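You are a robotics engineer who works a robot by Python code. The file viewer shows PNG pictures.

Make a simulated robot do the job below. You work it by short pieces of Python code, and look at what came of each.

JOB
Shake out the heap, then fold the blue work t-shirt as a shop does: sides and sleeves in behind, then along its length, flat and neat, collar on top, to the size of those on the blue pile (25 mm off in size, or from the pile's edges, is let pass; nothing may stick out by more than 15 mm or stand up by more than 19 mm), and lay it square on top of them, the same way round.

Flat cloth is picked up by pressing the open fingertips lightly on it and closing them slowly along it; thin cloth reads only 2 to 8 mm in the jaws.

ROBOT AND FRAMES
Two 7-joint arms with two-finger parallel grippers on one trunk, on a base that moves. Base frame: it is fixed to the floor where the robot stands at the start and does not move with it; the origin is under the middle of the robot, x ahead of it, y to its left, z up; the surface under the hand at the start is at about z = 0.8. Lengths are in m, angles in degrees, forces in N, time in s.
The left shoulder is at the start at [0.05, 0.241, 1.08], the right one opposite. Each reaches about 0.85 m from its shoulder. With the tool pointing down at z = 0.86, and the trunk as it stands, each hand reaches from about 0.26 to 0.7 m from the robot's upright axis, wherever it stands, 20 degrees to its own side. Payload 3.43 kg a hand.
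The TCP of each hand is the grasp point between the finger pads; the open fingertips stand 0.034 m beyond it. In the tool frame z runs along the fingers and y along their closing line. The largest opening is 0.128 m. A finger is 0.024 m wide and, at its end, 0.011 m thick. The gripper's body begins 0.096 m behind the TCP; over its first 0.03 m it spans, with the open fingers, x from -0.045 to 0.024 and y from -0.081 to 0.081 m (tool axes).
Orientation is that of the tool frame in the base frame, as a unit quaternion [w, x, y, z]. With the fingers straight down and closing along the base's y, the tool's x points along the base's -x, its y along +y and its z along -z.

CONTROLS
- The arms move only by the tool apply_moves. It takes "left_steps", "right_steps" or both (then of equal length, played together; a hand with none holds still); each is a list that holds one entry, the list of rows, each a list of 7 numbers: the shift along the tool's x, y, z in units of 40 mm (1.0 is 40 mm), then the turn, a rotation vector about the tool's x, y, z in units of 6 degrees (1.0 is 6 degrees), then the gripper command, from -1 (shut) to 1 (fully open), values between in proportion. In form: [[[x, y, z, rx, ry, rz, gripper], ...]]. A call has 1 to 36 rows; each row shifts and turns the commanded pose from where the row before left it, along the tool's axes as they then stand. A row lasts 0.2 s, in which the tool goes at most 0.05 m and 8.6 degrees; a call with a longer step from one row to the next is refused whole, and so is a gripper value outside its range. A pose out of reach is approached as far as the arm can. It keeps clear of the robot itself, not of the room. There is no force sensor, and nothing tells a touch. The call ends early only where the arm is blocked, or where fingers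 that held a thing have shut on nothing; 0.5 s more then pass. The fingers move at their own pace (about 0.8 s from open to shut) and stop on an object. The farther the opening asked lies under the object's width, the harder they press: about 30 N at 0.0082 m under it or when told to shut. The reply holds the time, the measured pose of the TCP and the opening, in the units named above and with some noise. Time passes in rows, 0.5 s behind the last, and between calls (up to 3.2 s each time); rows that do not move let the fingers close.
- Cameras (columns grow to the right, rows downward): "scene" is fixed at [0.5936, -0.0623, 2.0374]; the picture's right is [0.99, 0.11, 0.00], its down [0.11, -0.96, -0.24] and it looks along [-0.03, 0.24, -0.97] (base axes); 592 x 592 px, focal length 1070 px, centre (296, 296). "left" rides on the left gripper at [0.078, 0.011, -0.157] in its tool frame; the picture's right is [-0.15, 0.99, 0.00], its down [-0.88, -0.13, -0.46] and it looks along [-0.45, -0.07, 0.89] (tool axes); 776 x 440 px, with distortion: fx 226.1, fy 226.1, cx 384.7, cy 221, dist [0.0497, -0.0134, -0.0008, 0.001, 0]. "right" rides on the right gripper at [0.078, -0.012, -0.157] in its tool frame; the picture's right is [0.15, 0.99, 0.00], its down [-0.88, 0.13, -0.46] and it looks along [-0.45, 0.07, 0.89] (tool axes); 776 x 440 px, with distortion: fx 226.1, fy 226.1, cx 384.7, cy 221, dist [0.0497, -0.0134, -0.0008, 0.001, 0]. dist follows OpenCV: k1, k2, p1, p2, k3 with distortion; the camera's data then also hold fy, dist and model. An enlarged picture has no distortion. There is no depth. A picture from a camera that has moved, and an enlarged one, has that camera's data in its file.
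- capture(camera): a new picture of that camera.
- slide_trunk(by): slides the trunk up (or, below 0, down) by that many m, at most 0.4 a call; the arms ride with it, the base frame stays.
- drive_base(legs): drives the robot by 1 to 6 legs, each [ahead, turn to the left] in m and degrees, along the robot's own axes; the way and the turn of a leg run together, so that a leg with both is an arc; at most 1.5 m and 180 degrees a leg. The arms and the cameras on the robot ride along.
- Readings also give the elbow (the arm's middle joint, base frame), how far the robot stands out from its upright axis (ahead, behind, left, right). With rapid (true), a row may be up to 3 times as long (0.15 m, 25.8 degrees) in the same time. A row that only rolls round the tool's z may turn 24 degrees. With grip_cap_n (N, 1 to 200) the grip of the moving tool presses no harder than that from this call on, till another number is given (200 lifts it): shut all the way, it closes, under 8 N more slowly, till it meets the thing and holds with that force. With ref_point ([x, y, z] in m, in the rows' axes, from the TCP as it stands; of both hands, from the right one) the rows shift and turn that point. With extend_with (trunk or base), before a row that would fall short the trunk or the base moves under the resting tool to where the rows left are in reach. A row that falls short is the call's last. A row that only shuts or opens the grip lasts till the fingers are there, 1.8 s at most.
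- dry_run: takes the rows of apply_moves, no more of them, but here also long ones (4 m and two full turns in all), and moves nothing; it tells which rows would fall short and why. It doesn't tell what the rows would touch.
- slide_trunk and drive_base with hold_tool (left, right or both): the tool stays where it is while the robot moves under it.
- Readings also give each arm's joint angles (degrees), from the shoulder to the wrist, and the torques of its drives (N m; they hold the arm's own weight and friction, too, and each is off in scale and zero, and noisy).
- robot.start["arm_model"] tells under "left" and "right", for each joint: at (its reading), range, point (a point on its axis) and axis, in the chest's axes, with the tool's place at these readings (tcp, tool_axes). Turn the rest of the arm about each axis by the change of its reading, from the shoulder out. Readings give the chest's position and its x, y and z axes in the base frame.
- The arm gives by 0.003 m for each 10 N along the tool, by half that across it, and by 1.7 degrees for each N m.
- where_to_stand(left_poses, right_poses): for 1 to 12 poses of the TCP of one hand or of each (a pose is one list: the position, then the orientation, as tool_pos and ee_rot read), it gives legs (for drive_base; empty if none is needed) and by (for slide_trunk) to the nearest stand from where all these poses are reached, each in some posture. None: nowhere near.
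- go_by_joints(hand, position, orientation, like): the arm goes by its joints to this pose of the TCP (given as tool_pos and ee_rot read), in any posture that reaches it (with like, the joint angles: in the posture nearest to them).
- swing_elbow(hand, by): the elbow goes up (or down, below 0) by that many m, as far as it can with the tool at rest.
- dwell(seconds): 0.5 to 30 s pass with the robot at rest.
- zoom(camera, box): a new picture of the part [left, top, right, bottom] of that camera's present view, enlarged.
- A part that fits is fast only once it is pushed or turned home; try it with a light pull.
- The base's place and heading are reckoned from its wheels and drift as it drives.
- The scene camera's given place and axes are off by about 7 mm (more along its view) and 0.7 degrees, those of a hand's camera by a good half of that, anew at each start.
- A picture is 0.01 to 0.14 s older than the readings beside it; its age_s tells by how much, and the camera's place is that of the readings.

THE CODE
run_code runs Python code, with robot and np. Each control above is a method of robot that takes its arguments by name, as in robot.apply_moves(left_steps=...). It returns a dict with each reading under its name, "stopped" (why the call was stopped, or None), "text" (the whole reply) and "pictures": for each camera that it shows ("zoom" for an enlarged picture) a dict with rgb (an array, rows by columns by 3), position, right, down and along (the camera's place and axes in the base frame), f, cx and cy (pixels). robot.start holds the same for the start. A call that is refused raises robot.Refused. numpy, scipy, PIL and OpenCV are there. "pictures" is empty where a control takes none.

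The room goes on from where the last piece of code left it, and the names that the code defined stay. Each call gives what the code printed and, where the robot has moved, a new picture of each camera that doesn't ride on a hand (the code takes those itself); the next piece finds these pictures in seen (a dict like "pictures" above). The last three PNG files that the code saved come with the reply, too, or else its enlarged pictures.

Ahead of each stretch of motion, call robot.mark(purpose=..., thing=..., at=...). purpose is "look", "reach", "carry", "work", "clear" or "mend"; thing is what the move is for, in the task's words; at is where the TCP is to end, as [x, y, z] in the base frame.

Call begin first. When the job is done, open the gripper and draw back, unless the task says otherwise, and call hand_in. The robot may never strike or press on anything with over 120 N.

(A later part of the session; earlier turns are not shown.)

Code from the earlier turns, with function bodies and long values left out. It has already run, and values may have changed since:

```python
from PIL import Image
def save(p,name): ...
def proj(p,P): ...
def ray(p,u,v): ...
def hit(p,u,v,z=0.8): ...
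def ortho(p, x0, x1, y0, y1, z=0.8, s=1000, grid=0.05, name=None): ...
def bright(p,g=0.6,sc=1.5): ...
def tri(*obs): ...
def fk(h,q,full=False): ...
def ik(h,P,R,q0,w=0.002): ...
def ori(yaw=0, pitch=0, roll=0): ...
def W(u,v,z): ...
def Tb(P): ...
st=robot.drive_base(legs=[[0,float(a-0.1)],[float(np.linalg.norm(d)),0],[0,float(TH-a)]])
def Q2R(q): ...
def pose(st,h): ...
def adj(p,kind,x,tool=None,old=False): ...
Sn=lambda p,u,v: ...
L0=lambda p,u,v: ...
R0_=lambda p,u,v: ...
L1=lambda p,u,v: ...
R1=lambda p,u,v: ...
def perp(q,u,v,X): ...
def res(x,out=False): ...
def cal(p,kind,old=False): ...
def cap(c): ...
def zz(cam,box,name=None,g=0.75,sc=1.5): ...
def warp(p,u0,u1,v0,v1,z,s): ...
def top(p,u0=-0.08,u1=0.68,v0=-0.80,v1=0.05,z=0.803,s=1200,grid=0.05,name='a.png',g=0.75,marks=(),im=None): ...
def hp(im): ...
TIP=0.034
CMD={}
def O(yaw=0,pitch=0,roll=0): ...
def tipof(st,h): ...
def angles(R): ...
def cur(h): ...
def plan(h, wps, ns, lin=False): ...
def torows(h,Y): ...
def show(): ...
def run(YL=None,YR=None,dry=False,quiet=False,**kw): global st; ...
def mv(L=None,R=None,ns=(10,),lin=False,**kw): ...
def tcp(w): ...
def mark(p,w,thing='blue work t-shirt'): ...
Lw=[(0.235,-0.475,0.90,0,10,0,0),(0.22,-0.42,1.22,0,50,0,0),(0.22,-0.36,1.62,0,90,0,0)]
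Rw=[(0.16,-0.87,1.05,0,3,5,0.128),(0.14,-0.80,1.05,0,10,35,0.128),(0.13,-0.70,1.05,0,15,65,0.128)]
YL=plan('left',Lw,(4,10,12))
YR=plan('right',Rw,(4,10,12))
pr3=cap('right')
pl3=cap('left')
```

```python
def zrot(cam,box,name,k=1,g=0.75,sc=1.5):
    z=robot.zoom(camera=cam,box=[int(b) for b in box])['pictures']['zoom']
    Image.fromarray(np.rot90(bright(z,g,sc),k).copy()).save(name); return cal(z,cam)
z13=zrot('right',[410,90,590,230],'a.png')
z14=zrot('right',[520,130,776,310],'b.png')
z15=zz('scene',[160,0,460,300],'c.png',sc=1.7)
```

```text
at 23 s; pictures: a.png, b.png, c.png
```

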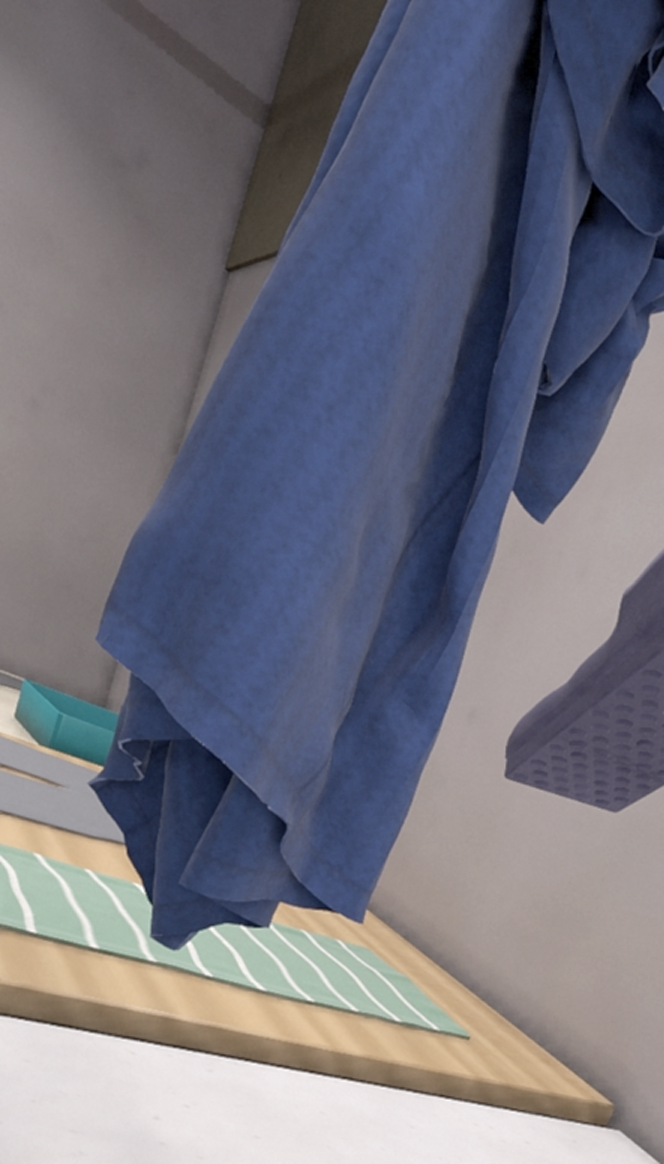

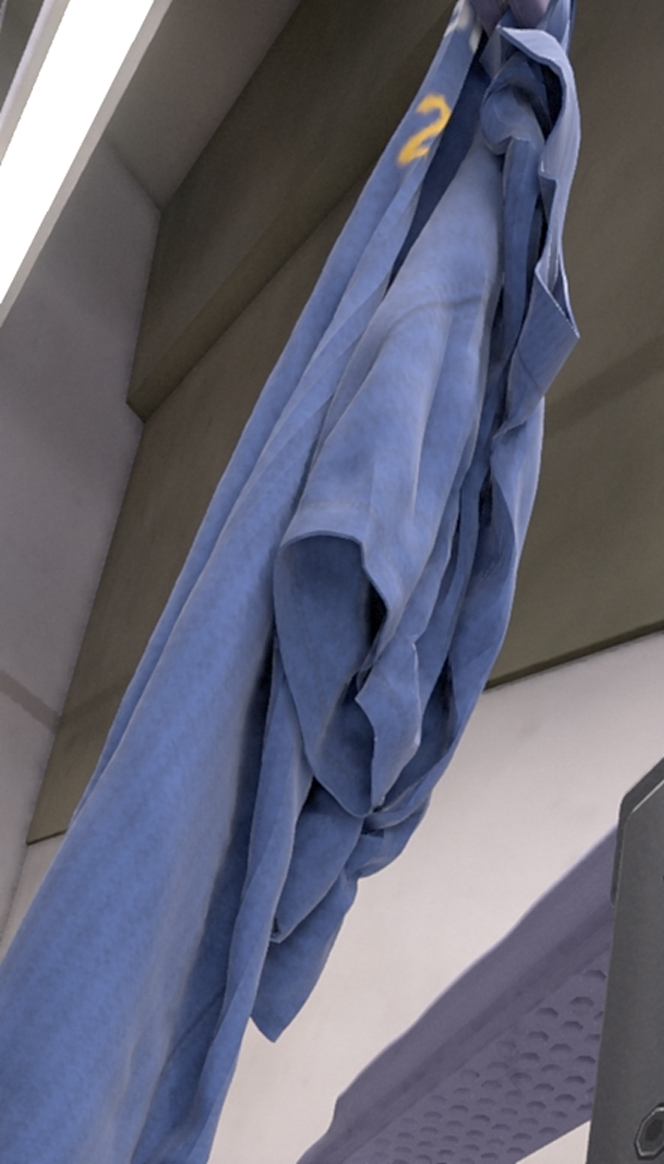

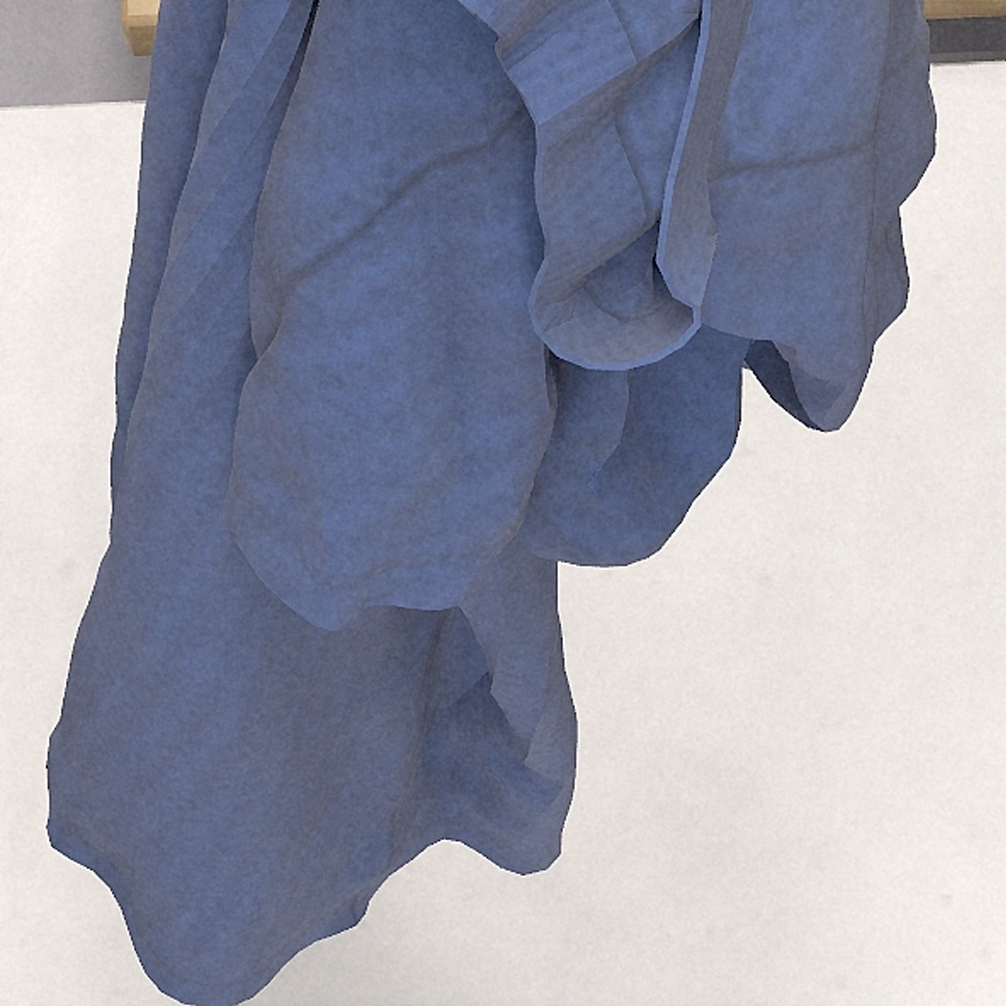

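```python
def unrot(z,x,y,sc=1.5):  # pixel in the picture turned by rot90(k=1)
    H,Wd=z['rgb'].shape[:2]; return (Wd*sc-1-y+0.5)/sc-0.5,(x+0.5)/sc-0.5
k=1/1.7
for nm,z,a,b in [('hem seam',z13,(283,822),(362,920)),('hem front',z13,(97,637),(50,845)),('hem back',z13,(362,920),(558,858)),('ridge',z13,(200,742),(220,1003)),
               ('armhole',z14,(385,330),(285,290)),('armhole top',z14,(488,299),(525,115)),('sleeve hem',z14,(360,540),(330,628))]:
    X,e=tri((z,*unrot(z,*a)),(z15,b[0]*k,b[1]*k)); print(nm,np.round(Tb(X),3),e)
print(Tb(hit(z13,*unrot(z13,175,948),0.90)),Tb(hit(z13,*unrot(z13,175,948),0.93)))
Lw=[(0.25,-0.55,1.60,-20,86,0,0),(0.27,-0.66,1.48,-35,76,0,0),(0.27,-0.56,1.30,-35,58,0,0),(0.26,-0.32,1.06,-30,32,-10,0),(0.25,-0.07,0.86,-25,10,-25,0)]
Rw=[(0.13,-0.82,1.08,0,12,45,0.128),(0.13,-0.92,1.12,0,10,30,0.128),(0.13,-0.92,1.12,0,10,25,0.128),(0.16,-0.85,1.08,0,10,15,0.1),(0.16,-0.80,1.05,0,10,10,0.08)]
mv(Lw,Rw,ns=(6,5,6,9,9),dry=True);
```

```text
hem seam [ 0.194 -0.399  1.05 ] [0.0015, 0.0015]
hem front [ 0.111 -0.386  1.09 ] [0.0, 0.0]
hem back [ 0.254 -0.373  1.015] [0.0001, 0.0001]
ridge [ 0.15  -0.425  1.071] [0.0058, 0.0058]
armhole [ 0.189 -0.401  1.459] [0.0009, 0.0009]
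armhole top [ 0.23  -0.395  1.507] [0.0008, 0.0008]
sleeve hem [ 0.194 -0.433  1.378] [0.001, 0.001]
[ 0.27765764 -0.07558819  0.9       ] [ 0.2391998  -0.18743897  0.93      ]
left 35 rows, max step 0.047 m 4.5 deg
right 35 rows, max step 0.028 m 4.4 deg
left hand would fall short: row 3, 4, 5, 6, 7 (row 3: the arm would meet the robot's body; short by 0.03 m and 3.0 degrees; another posture of the arm reaches the last pose; with extend_with the robot looks for a place from which the rows are in reach)
right hand would fall short: row 9, 10, 11 (row 9: joint 6, 7 at its end (1 is at the shoulder); short by 0.019 m and 2.0 degrees; another posture of the arm reaches the last pose; with extend_with the robot looks for a place from which the rows are in reach)
at 23 s; pictures: scene
```

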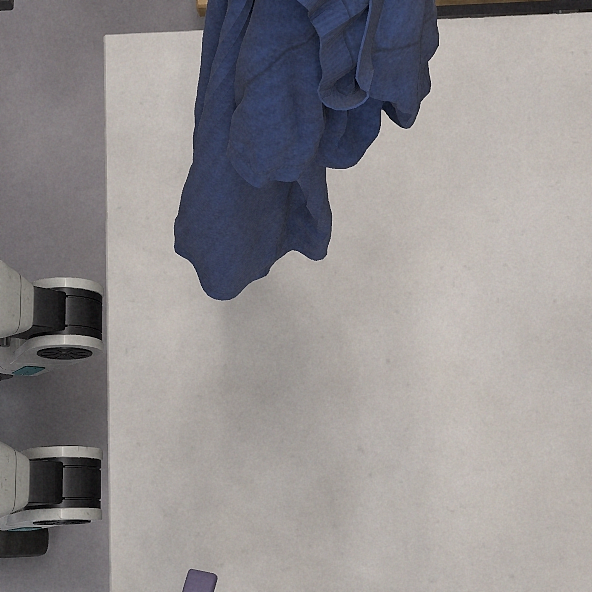

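```python
def chest(): 
    A=np.array(st['chest axes']).T; return np.array(st['chest position']),A
def ikw(h,w,q0,ch=None,wm=0.0):
    c,A=ch if ch else chest(); R=O(*w[3:6]); P=W(*w[:3])-R[:,2]*TIP
    return ik(h,A.T@(P-c),A.T@R,q0)
qA=[124,40,-100,83,-60,98,-130]; qB=[124,40,-100,83,120,-98,50]
for w in [(0.2,-0.58,0.81,0,10,0),(0.03,-0.74,0.80,0,0,0),(0.03,-0.74,0.80,0,20,0),(0.25,-0.74,0.80,0,-20,0),(0.52,-0.74,0.80,0,45,0),(0.15,-0.72,1.45,0,70,0),(0.45,-0.72,1.3,0,80,0),(0.0,-0.72,1.0,0,20,0),(0.12,-0.2,0.8,90,0,0),(0.12,-0.2,0.8,-90,0,0),(0.12,-0.5,0.8,90,0,0)]:
    print(w)
    for q0 in (qA,qB):
        q,e,a=ikw('right',w,q0); print('   ',np.round(q),round(e*1000),round(a,1))
Lw=[(0.27,-0.47,1.55,-15,82,0,0),(0.30,-0.60,1.42,-35,68,0,0),(0.29,-0.52,1.27,-35,54,0,0),(0.26,-0.29,1.04,-30,30,-10,0),(0.24,-0.05,0.86,-25,10,-25,0)]
Rw=[(0.13,-0.76,1.07,0,15,60,0.128),(0.13,-0.82,1.08,0,15,50,0.128),(0.13,-0.82,1.08,0,15,45,0.128),(0.14,-0.80,1.06,0,15,30,0.1),(0.15,-0.76,1.02,0,15,15,0.08)]
mv(Lw,Rw,ns=(5,6,6,9,9),dry=True);
```

```text
(0.2, -0.58, 0.81, 0, 10, 0)
    [ 106.   42. -111.  111.  -91.   73. -112.] 0 0.0
    [ 106.   42. -111.  111.   89.  -73.   68.] 0 0.0
(0.03, -0.74, 0.8, 0, 0, 0)
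    [ 111.   86. -114.  135.  -91.   87. -132.] 0 0.0
    [ 111.   86. -114.  135.   89.  -87.   48.] 0 0.0
(0.03, -0.74, 0.8, 0, 20, 0)
    [ 117.  102. -121.  142. -106.   77. -139.] 31 4.4
    [ 126.  103. -129.  142.   73.  -80.   41.] 31 4.4
(0.25, -0.74, 0.8, 0, -20, 0)
    [  96.   31. -112.   48.  -69.   99. -166.] 0 0.0
    [  96.   31. -112.   48.  111.  -99.   14.] 0 0.0
(0.52, -0.74, 0.8, 0, 45, 0)
    [  91.   33. -114.   52.  -96.   30. -150.] 0 0.0
    [  91.   33. -114.   52.   84.  -30.   30.] 0 0.0
(0.15, -0.72, 1.45, 0, 70, 0)
    [ 163.   50.  -86.   83.  -88.   96. -147.] 0 0.0
    [163.  50. -86.  83.  92. -96.  33.] 0 0.0
(0.45, -0.72, 1.3, 0, 80, 0)
    [ 128.   48.  -98.   80. -116.   48. -135.] 0 0.0
    [128.  48. -98.  80.  64. -48.  45.] 0 0.0
(0.0, -0.72, 1.0, 0, 20, 0)
    [ 142.   88.  -89.  142.  -62.  109. -122.] 5 0.6
    [ 142.   88.  -89.  142.  118. -109.   58.] 5 0.6
(0.12, -0.2, 0.8, 90, 0, 0)
    [  94.  -20.  -96.   75.  -90.   82. -170.] 34 8.3
    [ 88. -21. -90.  63.  88. -88.  -7.] 12 1.9
(0.12, -0.2, 0.8, -90, 0, 0)
    [ 88. -21. -90.  63. -92.  88.  -7.] 12 1.9
    [ 87. -21. -89.  61.  88. -89. 170.] 14 2.5
(0.12, -0.5, 0.8, 90, 0, 0)
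    [ 109.   25. -114.  123.  -90.   70. -170.] 34 8.9
    [ 103.   30. -106.  113.   96.  -77.  -10.] 0 0.0
left 35 rows, max step 0.044 m 5.0 deg
right 35 rows, max step 0.016 m 2.2 deg
left hand would fall short: row 7, 8, 9, 10 (row 7: the arm would meet the robot's body; short by 0.022 m and 3.0 degrees; another posture of the arm reaches the last pose; with extend_with the robot looks for a place from which the rows are in reach)
at 23 s; pictures: scene
```

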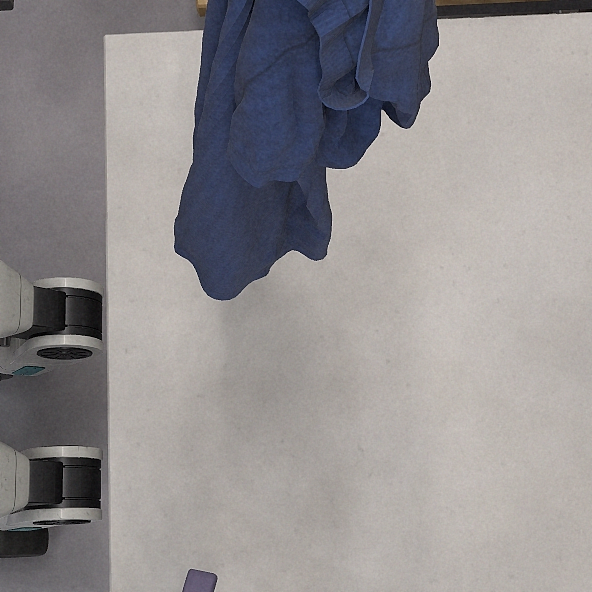

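```python
Lw=[(0.31,-0.45,1.54,-12,82,0,0),(0.38,-0.585,1.41,-25,70,-8,0),(0.36,-0.51,1.26,-25,55,-8,0),(0.29,-0.28,1.04,-20,30,-12,0),(0.22,-0.05,0.86,-15,10,-25,0)]
mv(Lw,Rw,ns=(5,6,6,9,9),dry=True);
```

```text
left 35 rows, max step 0.044 m 4.0 deg
right 35 rows, max step 0.016 m 2.2 deg
left hand would fall short: row 6, 7, 8, 9, 10 (row 6: the arm would meet the robot's body; short by 0.033 m and 3.0 degrees; another posture of the arm reaches the last pose; with extend_with the robot looks for a place from which the rows are in reach)
at 23 s; pictures: scene
```

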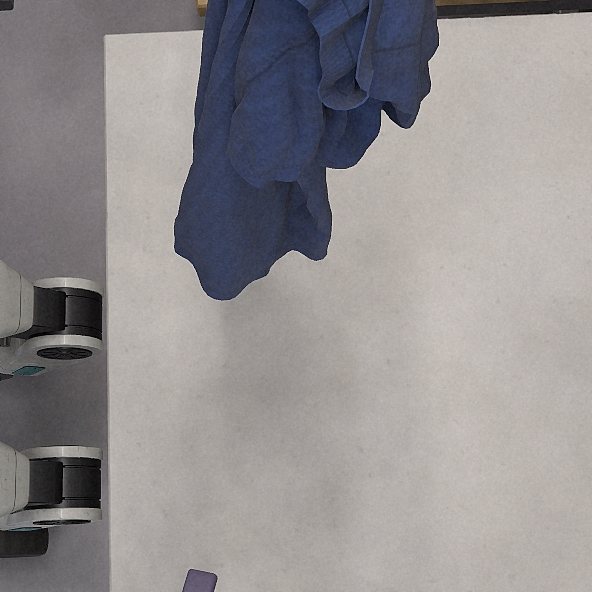

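```python
def dry(YL=None,YR=None):
    args={h+'_steps':[torows(h,Y)[0]] for h,Y in (('left',YL),('right',YR)) if Y is not None}
    try: return robot.dry_run(**args)['text']
    except robot.Refused as e: return 'REFUSED '+str(e)
for u,v,yaw,pit,ro in [(0.22,-0.58,-35,68,0),(0.22,-0.60,-35,60,-20),(0.20,-0.60,-25,55,-35),(0.24,-0.60,-45,70,0),(0.24,-0.62,-25,50,-50),(0.2,-0.62,-40,65,-15)]:
    Lw=[((0.22+u)/2,-0.46,1.54,yaw*.5,(90+pit)/2,ro*.5,0),(u,v,1.41,yaw,pit,ro,0),(u,v+0.075,1.26,yaw,pit*.8,ro,0),(u,-0.29,1.04,-25,28,-20,0),(0.22,-0.05,0.86,-20,10,-25,0)]
    print(u,v,yaw,pit,ro,dry(plan('left',Lw,(5,6,6,9,9)))[:150])
```

```text
0.22 -0.58 -35 68 0 every row is in reach
0.22 -0.6 -35 60 -20 every row is in reach
0.2 -0.6 -25 55 -35 every row is in reach
0.24 -0.6 -45 70 0 every row is in reach
0.24 -0.62 -25 50 -50 left hand would fall short: row 3, 4, 5, 6, 7, 8, 9, 10, 11 (row 3: the arm would meet the robot's body; short by 0.011 m and 4.0 degrees; another pos
0.2 -0.62 -40 65 -15 every row is in reach
at 23 s; pictures: scene
```

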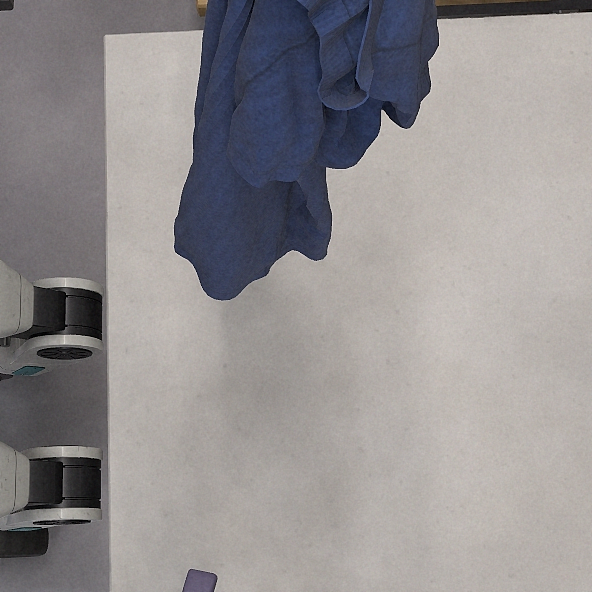

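```python
u,v,yaw,pit,ro=0.22,-0.60,-35,60,-20
Lw=[(0.22,-0.47,1.55,yaw*.5,(90+pit)/2,ro*.5,0),(u,v,1.42,yaw,pit,ro,0),(u,v+0.075,1.26,yaw,pit*.8,ro,0),(u,-0.29,1.04,-25,28,-20,0),(0.22,-0.05,0.87,-20,10,-25,0)]
t=dry(plan('left',Lw,(5,7,6,9,9)),plan('right',Rw,(5,7,6,9,9))); print(t)
if t.startswith('every'):
    mark('work',Lw[-1]); mv(Lw,Rw,ns=(5,7,6,9,9))
    ps2=cap('scene'); top(ps2,z=0.82); save(cap('left'),'b.png'); save(cap('right'),'c.png')
```

```text
left hand would fall short: row 4, 5, 6, 7, 8, 9 (row 4: the arm would meet the robot's body; short by 0.005 m and 1.0 degrees; another posture of the arm reaches the last pose; with extend_with the robot looks for a place from which the rows are in reach)
at 23 s; pictures: scene
```

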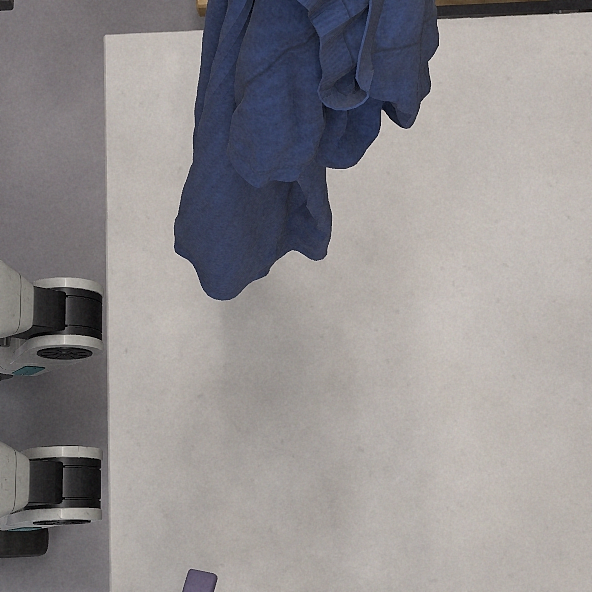

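```python
Lw=[(0.22,-0.45,1.535,yaw*.55,(90+pit)/2,ro*.5,0),(u,v,1.41,yaw,pit,ro,0),(u,v+0.075,1.26,yaw,pit*.8,ro,0),(u,-0.29,1.04,-25,28,-20,0),(0.22,-0.05,0.87,-20,10,-25,0)]
t=dry(plan('left',Lw,(5,7,6,9,9)),plan('right',Rw,(5,7,6,9,9))); print(t)
if t.startswith('every'):
    mark('work',Lw[-1]); mv(Lw,Rw,ns=(5,7,6,9,9))
    ps2=cap('scene'); top(ps2,z=0.82); save(cap('left'),'b.png'); save(cap('right'),'c.png')
```

```text
every row is in reach
left tip [ 0.2221 -0.0512  0.869 ] ang [-20.3  10.1 -24.9] gap 0.0027 err [ 2.3 -0.9 -0.9] q [83.1, 67.7, -75.0, 80.9, 111.6, -90.2, -2.9] tq [15.84, 0.84, 7.17, 0.45, 0.31, 0.15, 0.08]
right tip [ 0.15   -0.7599  1.0195] ang [-0.3 15.  15.2] gap 0.0799 err [-0.  -0.  -0.5] q [132.4, 78.3, -101.7, 105.3, -67.7, 95.6, -146.9] tq [7.66, -6.73, 6.15, -1.84, 0.13, -0.28, -0.2]
t 30.8 chest [0.0894, 0.1404, 1.0808] stopped None
at 31 s; pictures: scene, a.png, b.png, c.png
```

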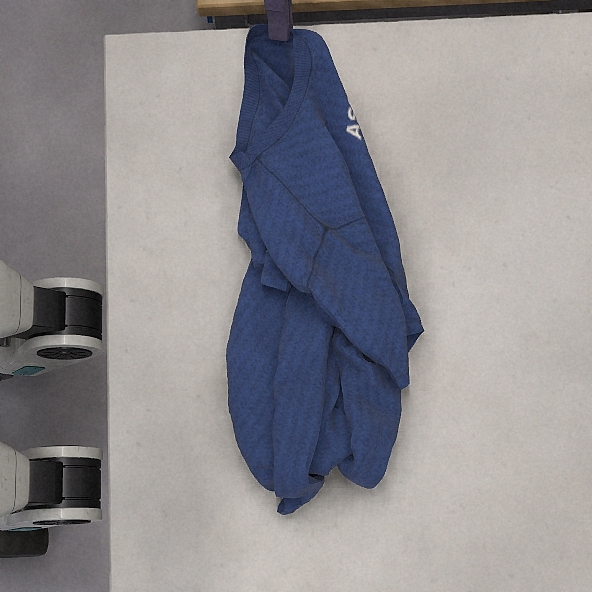

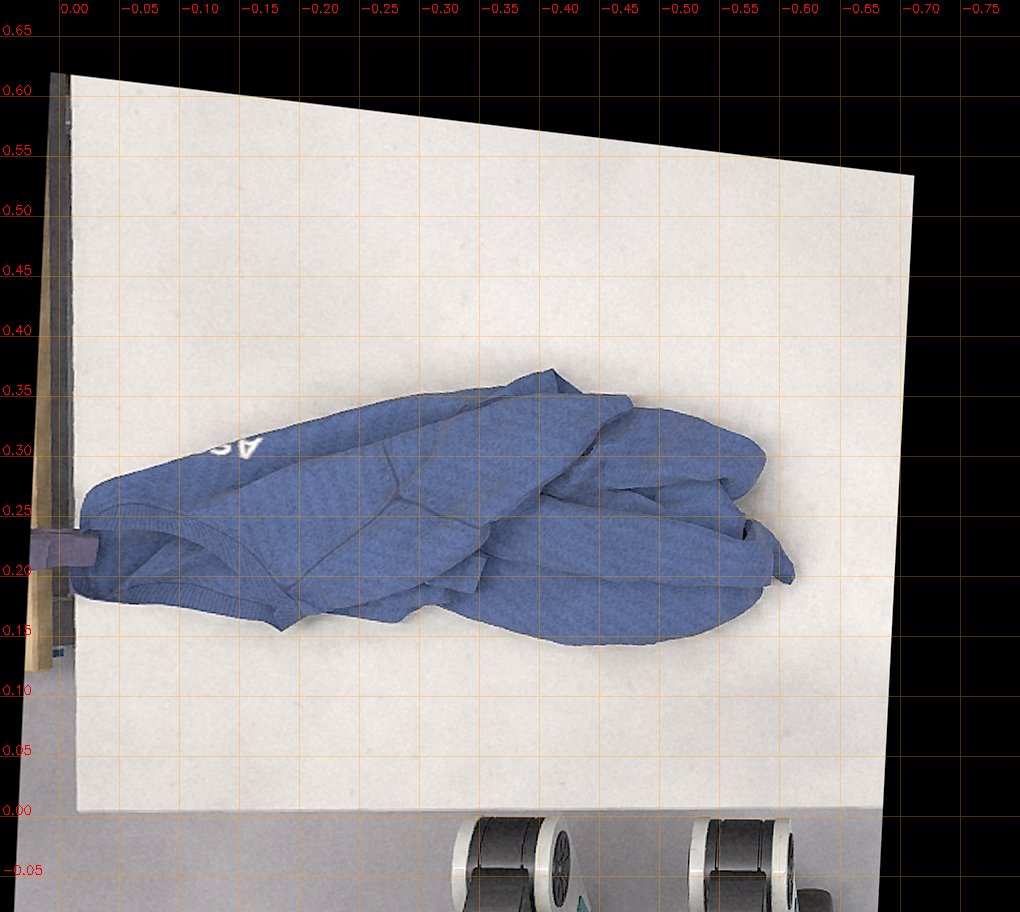

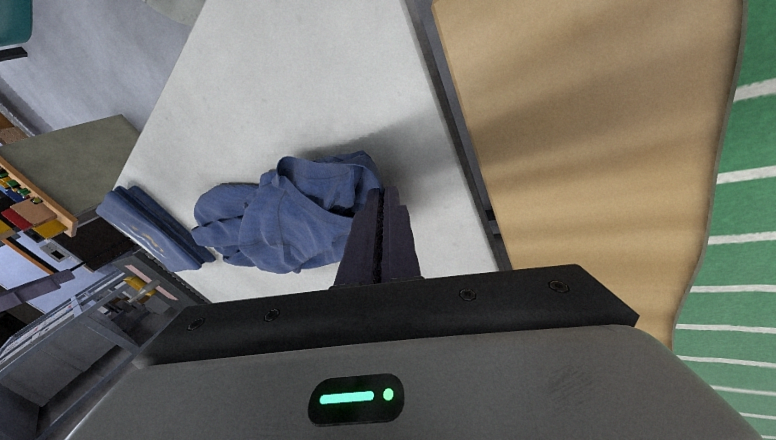

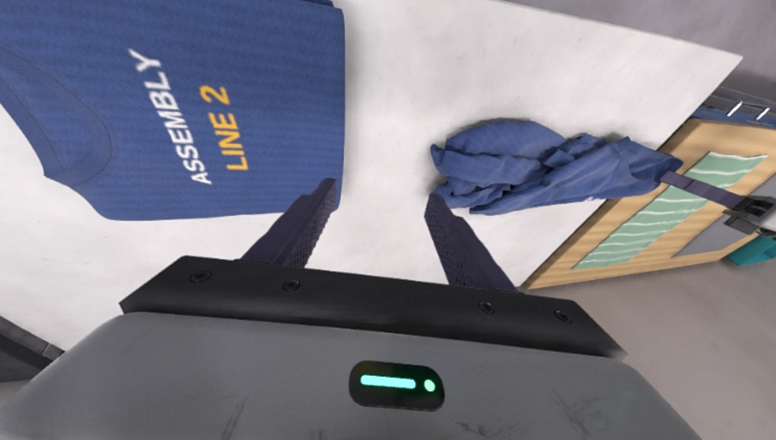

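```python
z16=zz('scene',[215,310,435,530]); top(z16,0.12,0.39,-0.64,-0.36,z=0.82,s=3600,grid=0.02,name='a.png')
z17=zz('scene',[215,100,435,320]); top(z17,0.12,0.39,-0.38,-0.10,z=0.84,s=3600,grid=0.02,name='b.png')
z18=zz('right',[420,105,600,225],'c.png')
```

```text
at 31 s; pictures: a.png, b.png, c.png
```

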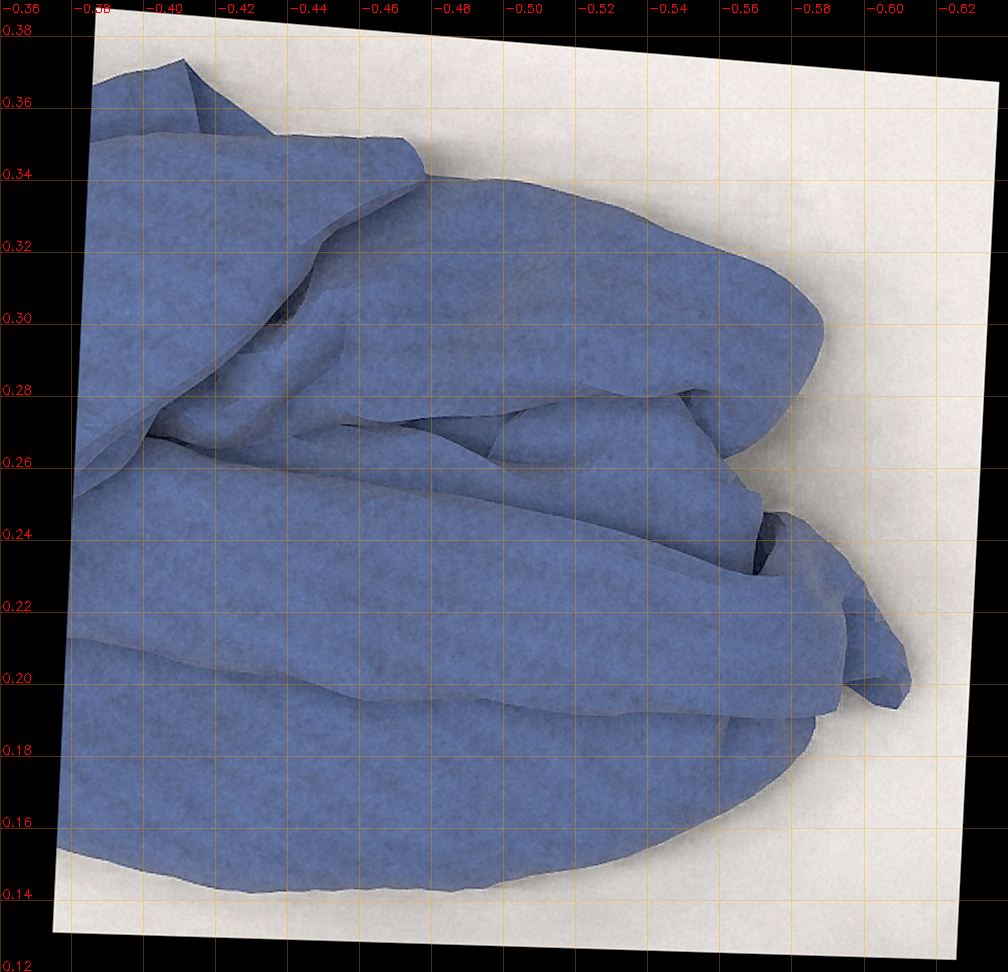

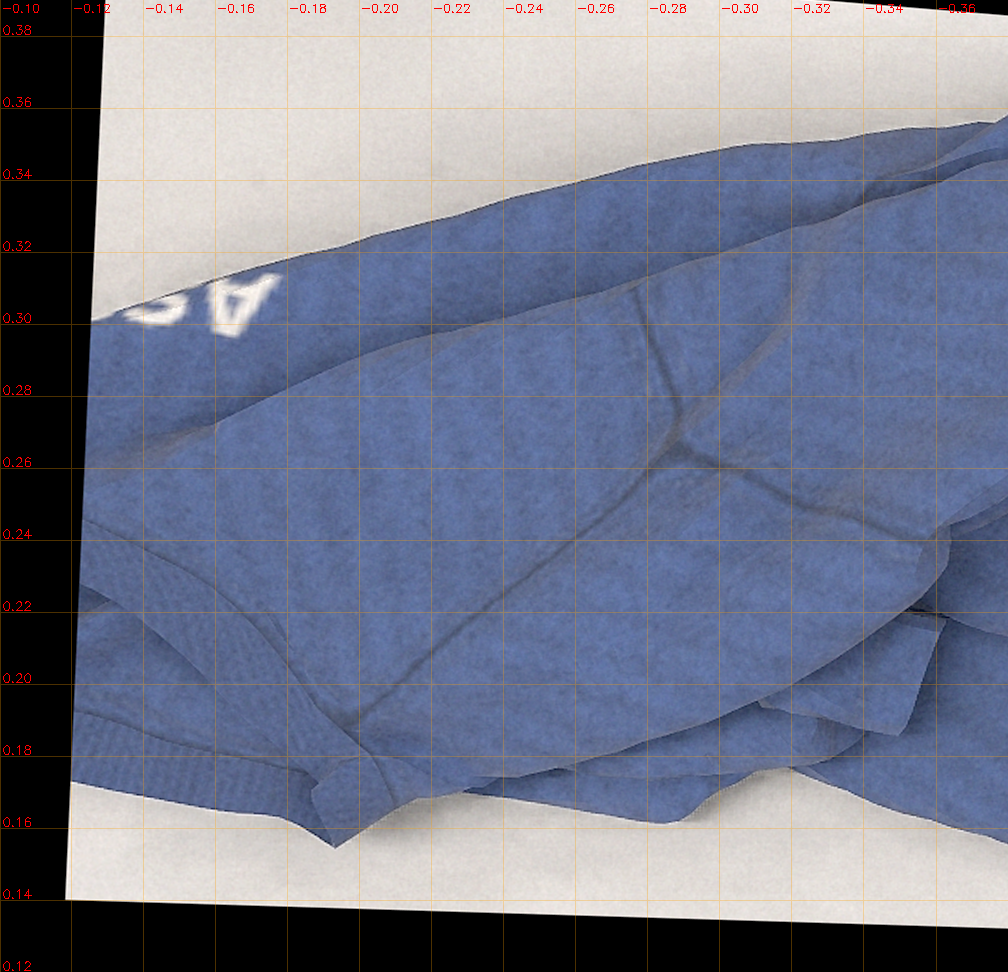

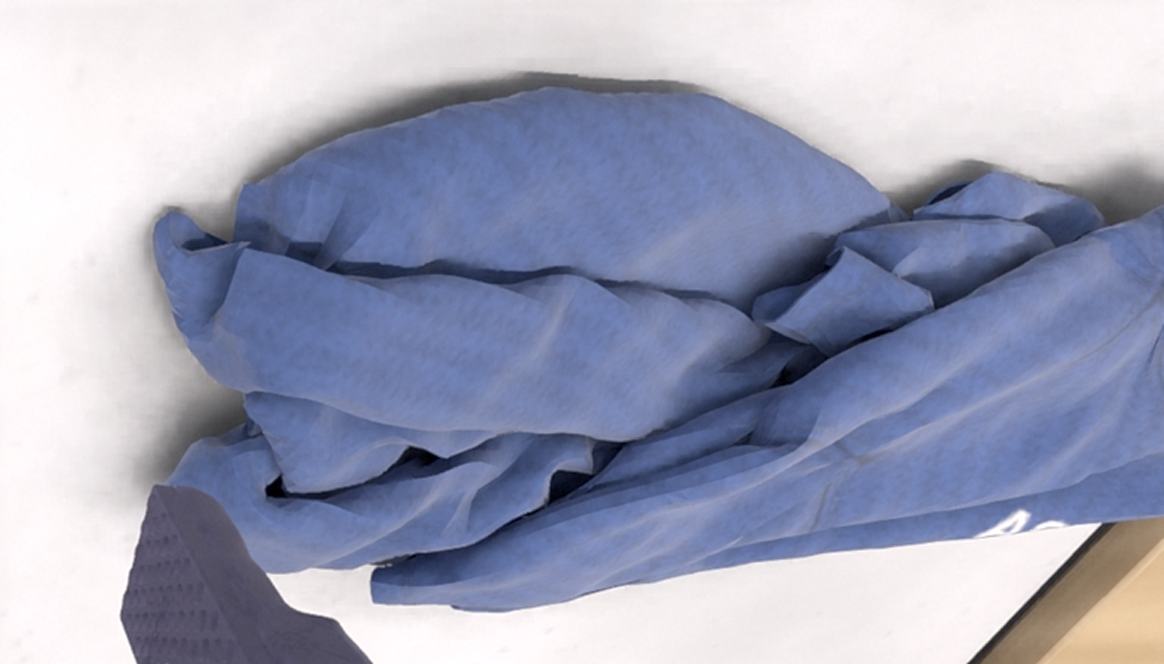

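```python
def px(p,u,v,z): return proj(p,W(u,v,z))
X,e=tri((z17,*px(z17,0.265,-0.288,0.84)),(z18,852/1.5,458/1.5)); SH=Tb(X); print(SH,e)
X,e=tri((z17,*px(z17,0.188,-0.197,0.84)),(z18,1150/1.5,270/1.5)); print(Tb(X),e)
Lw=[(0.22,-0.045,0.835,-25,8,-20,0),(0.22,-0.045,0.835,-25,8,-20,0.035),(0.23,-0.06,0.90,-32,10,-15,0.04),(SH[0]-0.005,SH[1]+0.02,SH[2]+0.07,-48,8,-3,0.04)]
print(dry(plan('left',Lw,(3,2,3,7))))
```

```text
[ 0.26624809 -0.29115372  0.847     ] [0.0018, 0.0018]
[ 0.18750849 -0.19526876  0.836     ] [0.0005, 0.0005]
every row is in reach
at 31 s; pictures: scene
```

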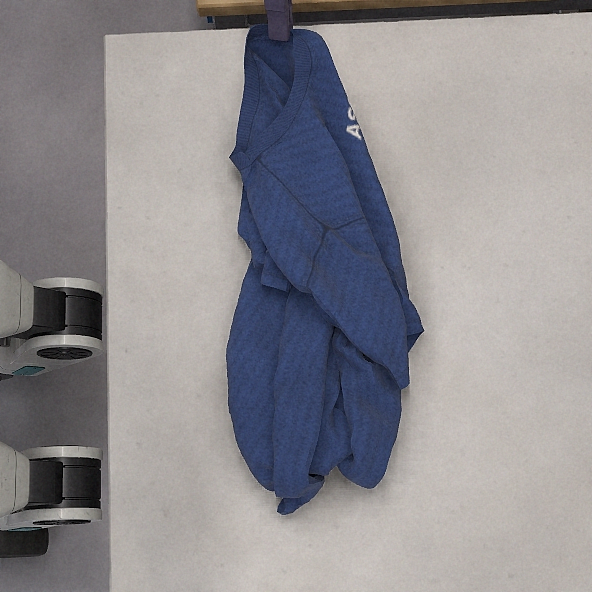

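```python
mark('reach',(SH[0],SH[1],0.825,-50,5,0))
mv(Lw,None,ns=(3,2,3,7))
z19=zz('left',[290,110,480,270],'a.png')
top(z19,0.17,0.37,-0.40,-0.18,z=0.845,s=4000,grid=0.02,name='b.png');
```

```text
left tip [ 0.2619 -0.2722  0.9163] ang [-48.3   7.9  -3.2] gap 0.0408 err [ 1.  -0.9 -0.7] q [95.7, 32.2, -79.7, 83.6, 96.0, -95.6, 5.4] tq [20.38, -0.42, 7.09, -0.15, 0.09, 0.28, 0.07]
right tip [ 0.15   -0.7601  1.0198] ang [-0.3 15.1 15.3] gap 0.0799 err [-0.  -0.2 -0.2] q [132.5, 78.2, -101.6, 105.1, -67.6, 95.7, -146.9] tq [7.93, -6.03, 6.5, -1.46, 0.09, -0.32, -0.14]
t 35.1 chest [0.0894, 0.1404, 1.0797] stopped None
at 35 s; pictures: scene, a.png, b.png
```

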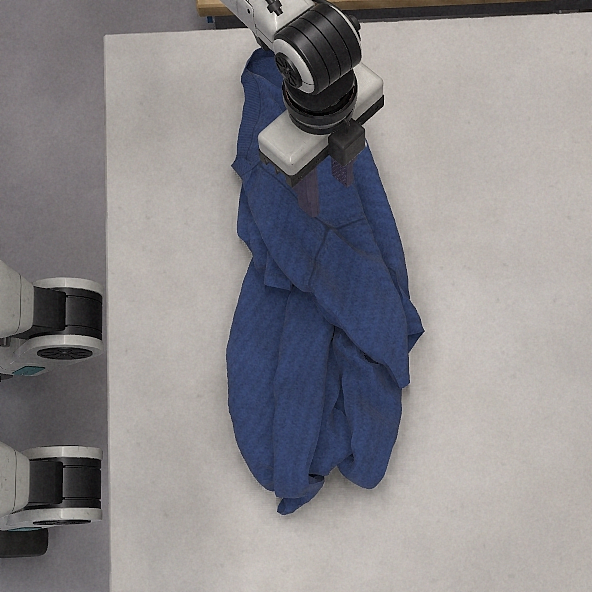

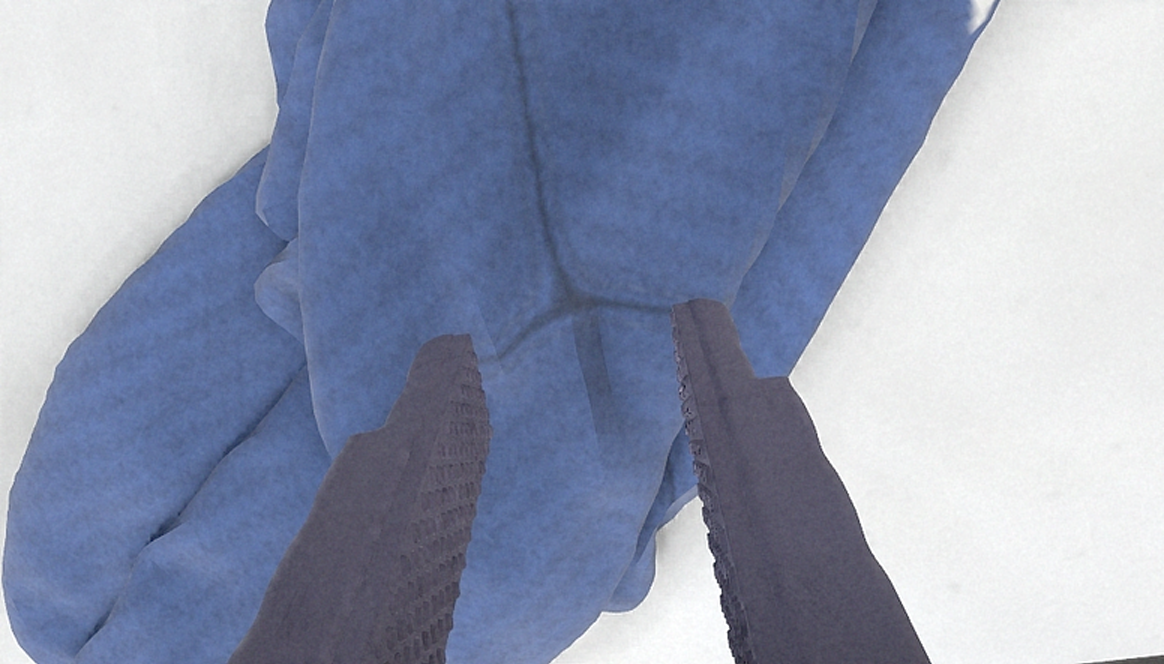

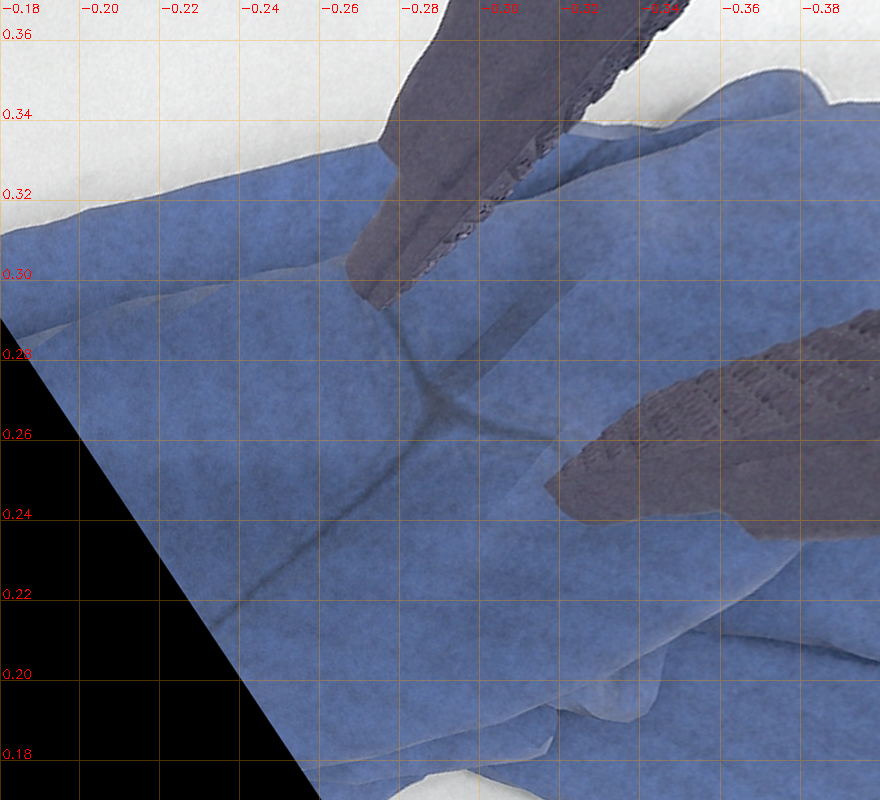

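```python
N_=(None,)*6
mv([(0.266,-0.287,0.86,-48,2,0,0.042),(0.266,-0.287,0.820,-48,0,0,0.042),N_+(0.0,),None],None,ns=(3,3,5,2))
z19=zz('left',[290,110,480,270],'a.png')
```

```text
left tip [ 0.2666 -0.288   0.8198] ang [-48.5   0.   -0.1] gap 0.0031 err [ 0.8 -0.9 -0.2] q [89.2, 24.0, -87.1, 77.9, 88.8, -92.3, 6.1] tq [21.27, -0.94, 6.47, 0.24, 0.12, 0.0, 0.01]
right tip [ 0.1501 -0.76    1.02  ] ang [-0.3 15.1 15.3] gap 0.0799 err [ 0.1 -0.1 -0. ] q [132.3, 78.3, -101.7, 105.2, -67.7, 95.5, -146.9] tq [7.53, -6.59, 6.29, -1.56, 0.07, -0.3, -0.16]
t 39.2 chest [0.0894, 0.1404, 1.0815] stopped None
at 39 s; pictures: scene, a.png
```

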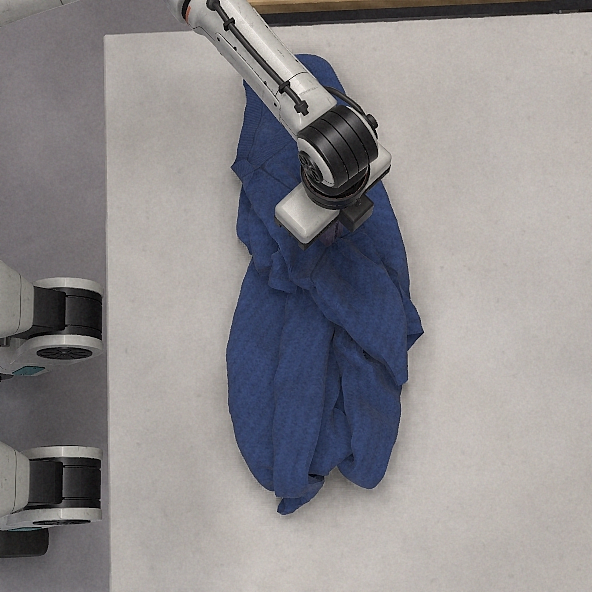

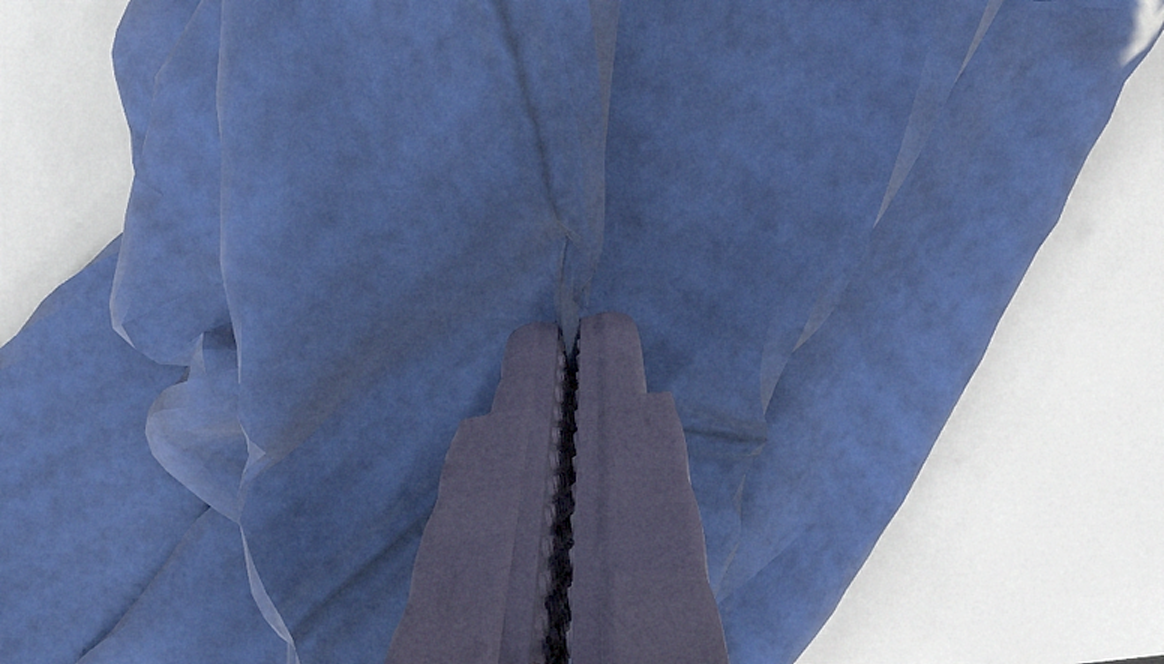

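```python
Lw=[(0.26,-0.29,0.92,-48,8,0,0),(0.23,-0.30,1.25,-52,55,0,0),(0.19,-0.32,1.62,-55,98,0,0)]
Rw=[(0.15,-0.76,1.02,0,15,20,0.08),(0.14,-0.73,1.01,0,15,45,0.08),(0.13,-0.68,1.00,0,15,70,0.08)]
t=dry(plan('left',Lw,(4,10,12)),plan('right',Rw,(4,10,12))); print(t)
if t.startswith('every'):
    mark('work',Lw[-1]); mv(Lw,Rw,ns=(4,10,12))
    pr3=cap('right'); Image.fromarray(np.rot90(bright(pr3,sc=1.5),1).copy()).save('b.png'); save(cap('left'),'c.png')
```

```text
every row is in reach
left tip [ 0.1914 -0.32    1.6195] ang [-55.3  97.9  -0.1] gap 0.0027 err [ 1.5  0.4 -0.5] q [134.6, 24.5, -42.5, 51.7, 100.0, -66.3, 0.5] tq [13.88, -1.66, 2.82, -0.01, 0.02, 1.78, -0.01]
right tip [ 0.131  -0.6802  1.0002] ang [ 0.3 15.6 70.2] gap 0.0799 err [ 0.8 -0.1  0.1] q [116.3, 96.9, -112.3, 105.9, -24.5, 68.1, -172.2] tq [5.54, -5.19, 7.16, -0.44, 0.98, -0.1, -0.13]
t 44.9 chest [0.0895, 0.1404, 1.0802] stopped None
at 46 s; pictures: scene, b.png, c.png
```

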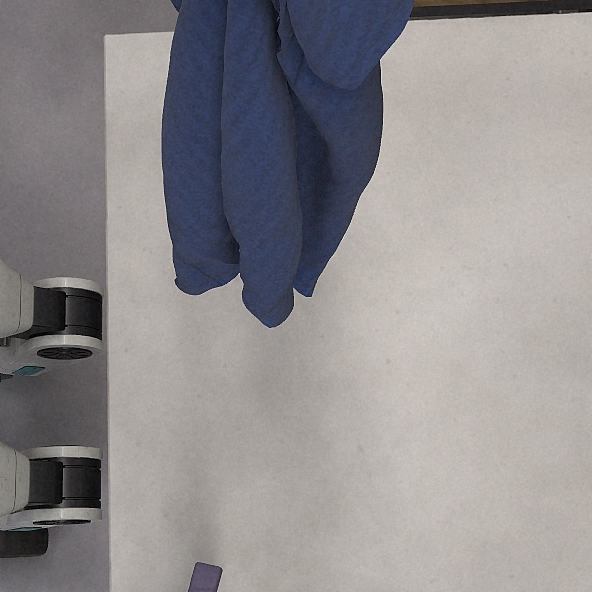

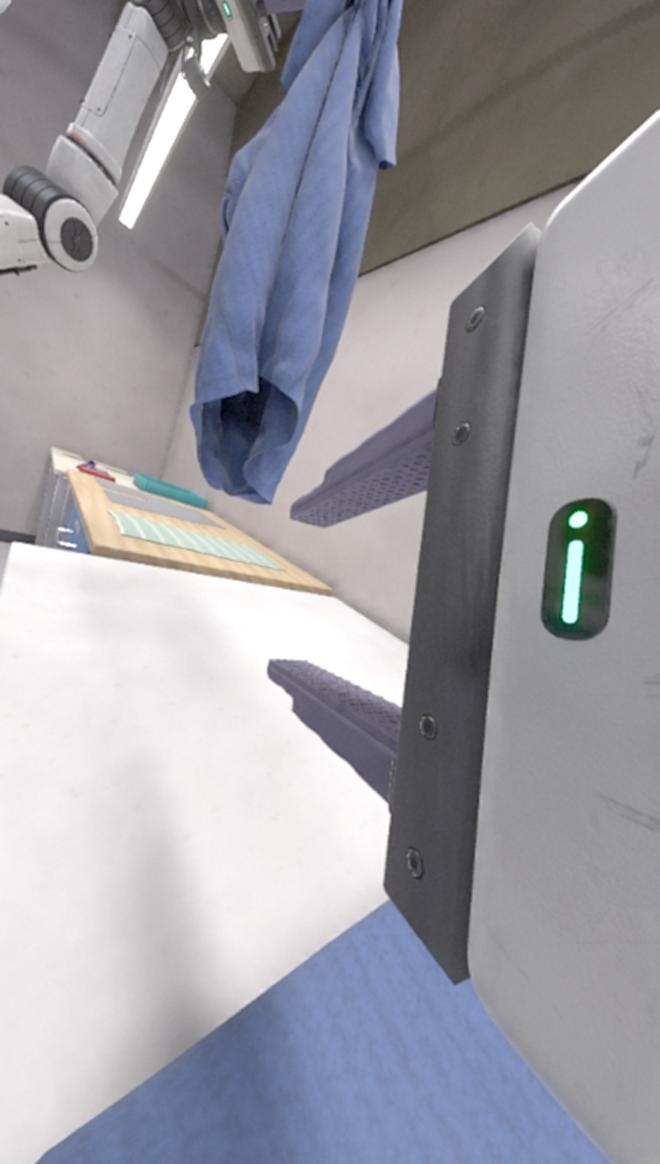

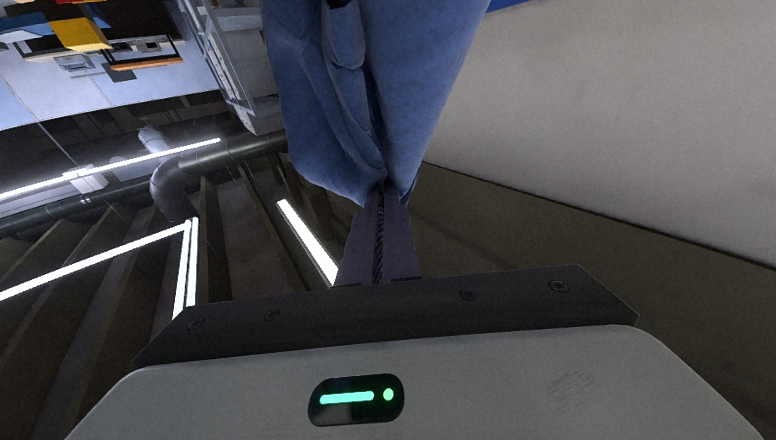

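```python
z13=zrot('right',[425,110,560,230],'a.png')
z14=zrot('right',[500,115,776,290],'b.png')
z15=zz('scene',[150,85,400,335],'c.png',sc=1.7)
```

```text
at 46 s; pictures: a.png, b.png, c.png
```

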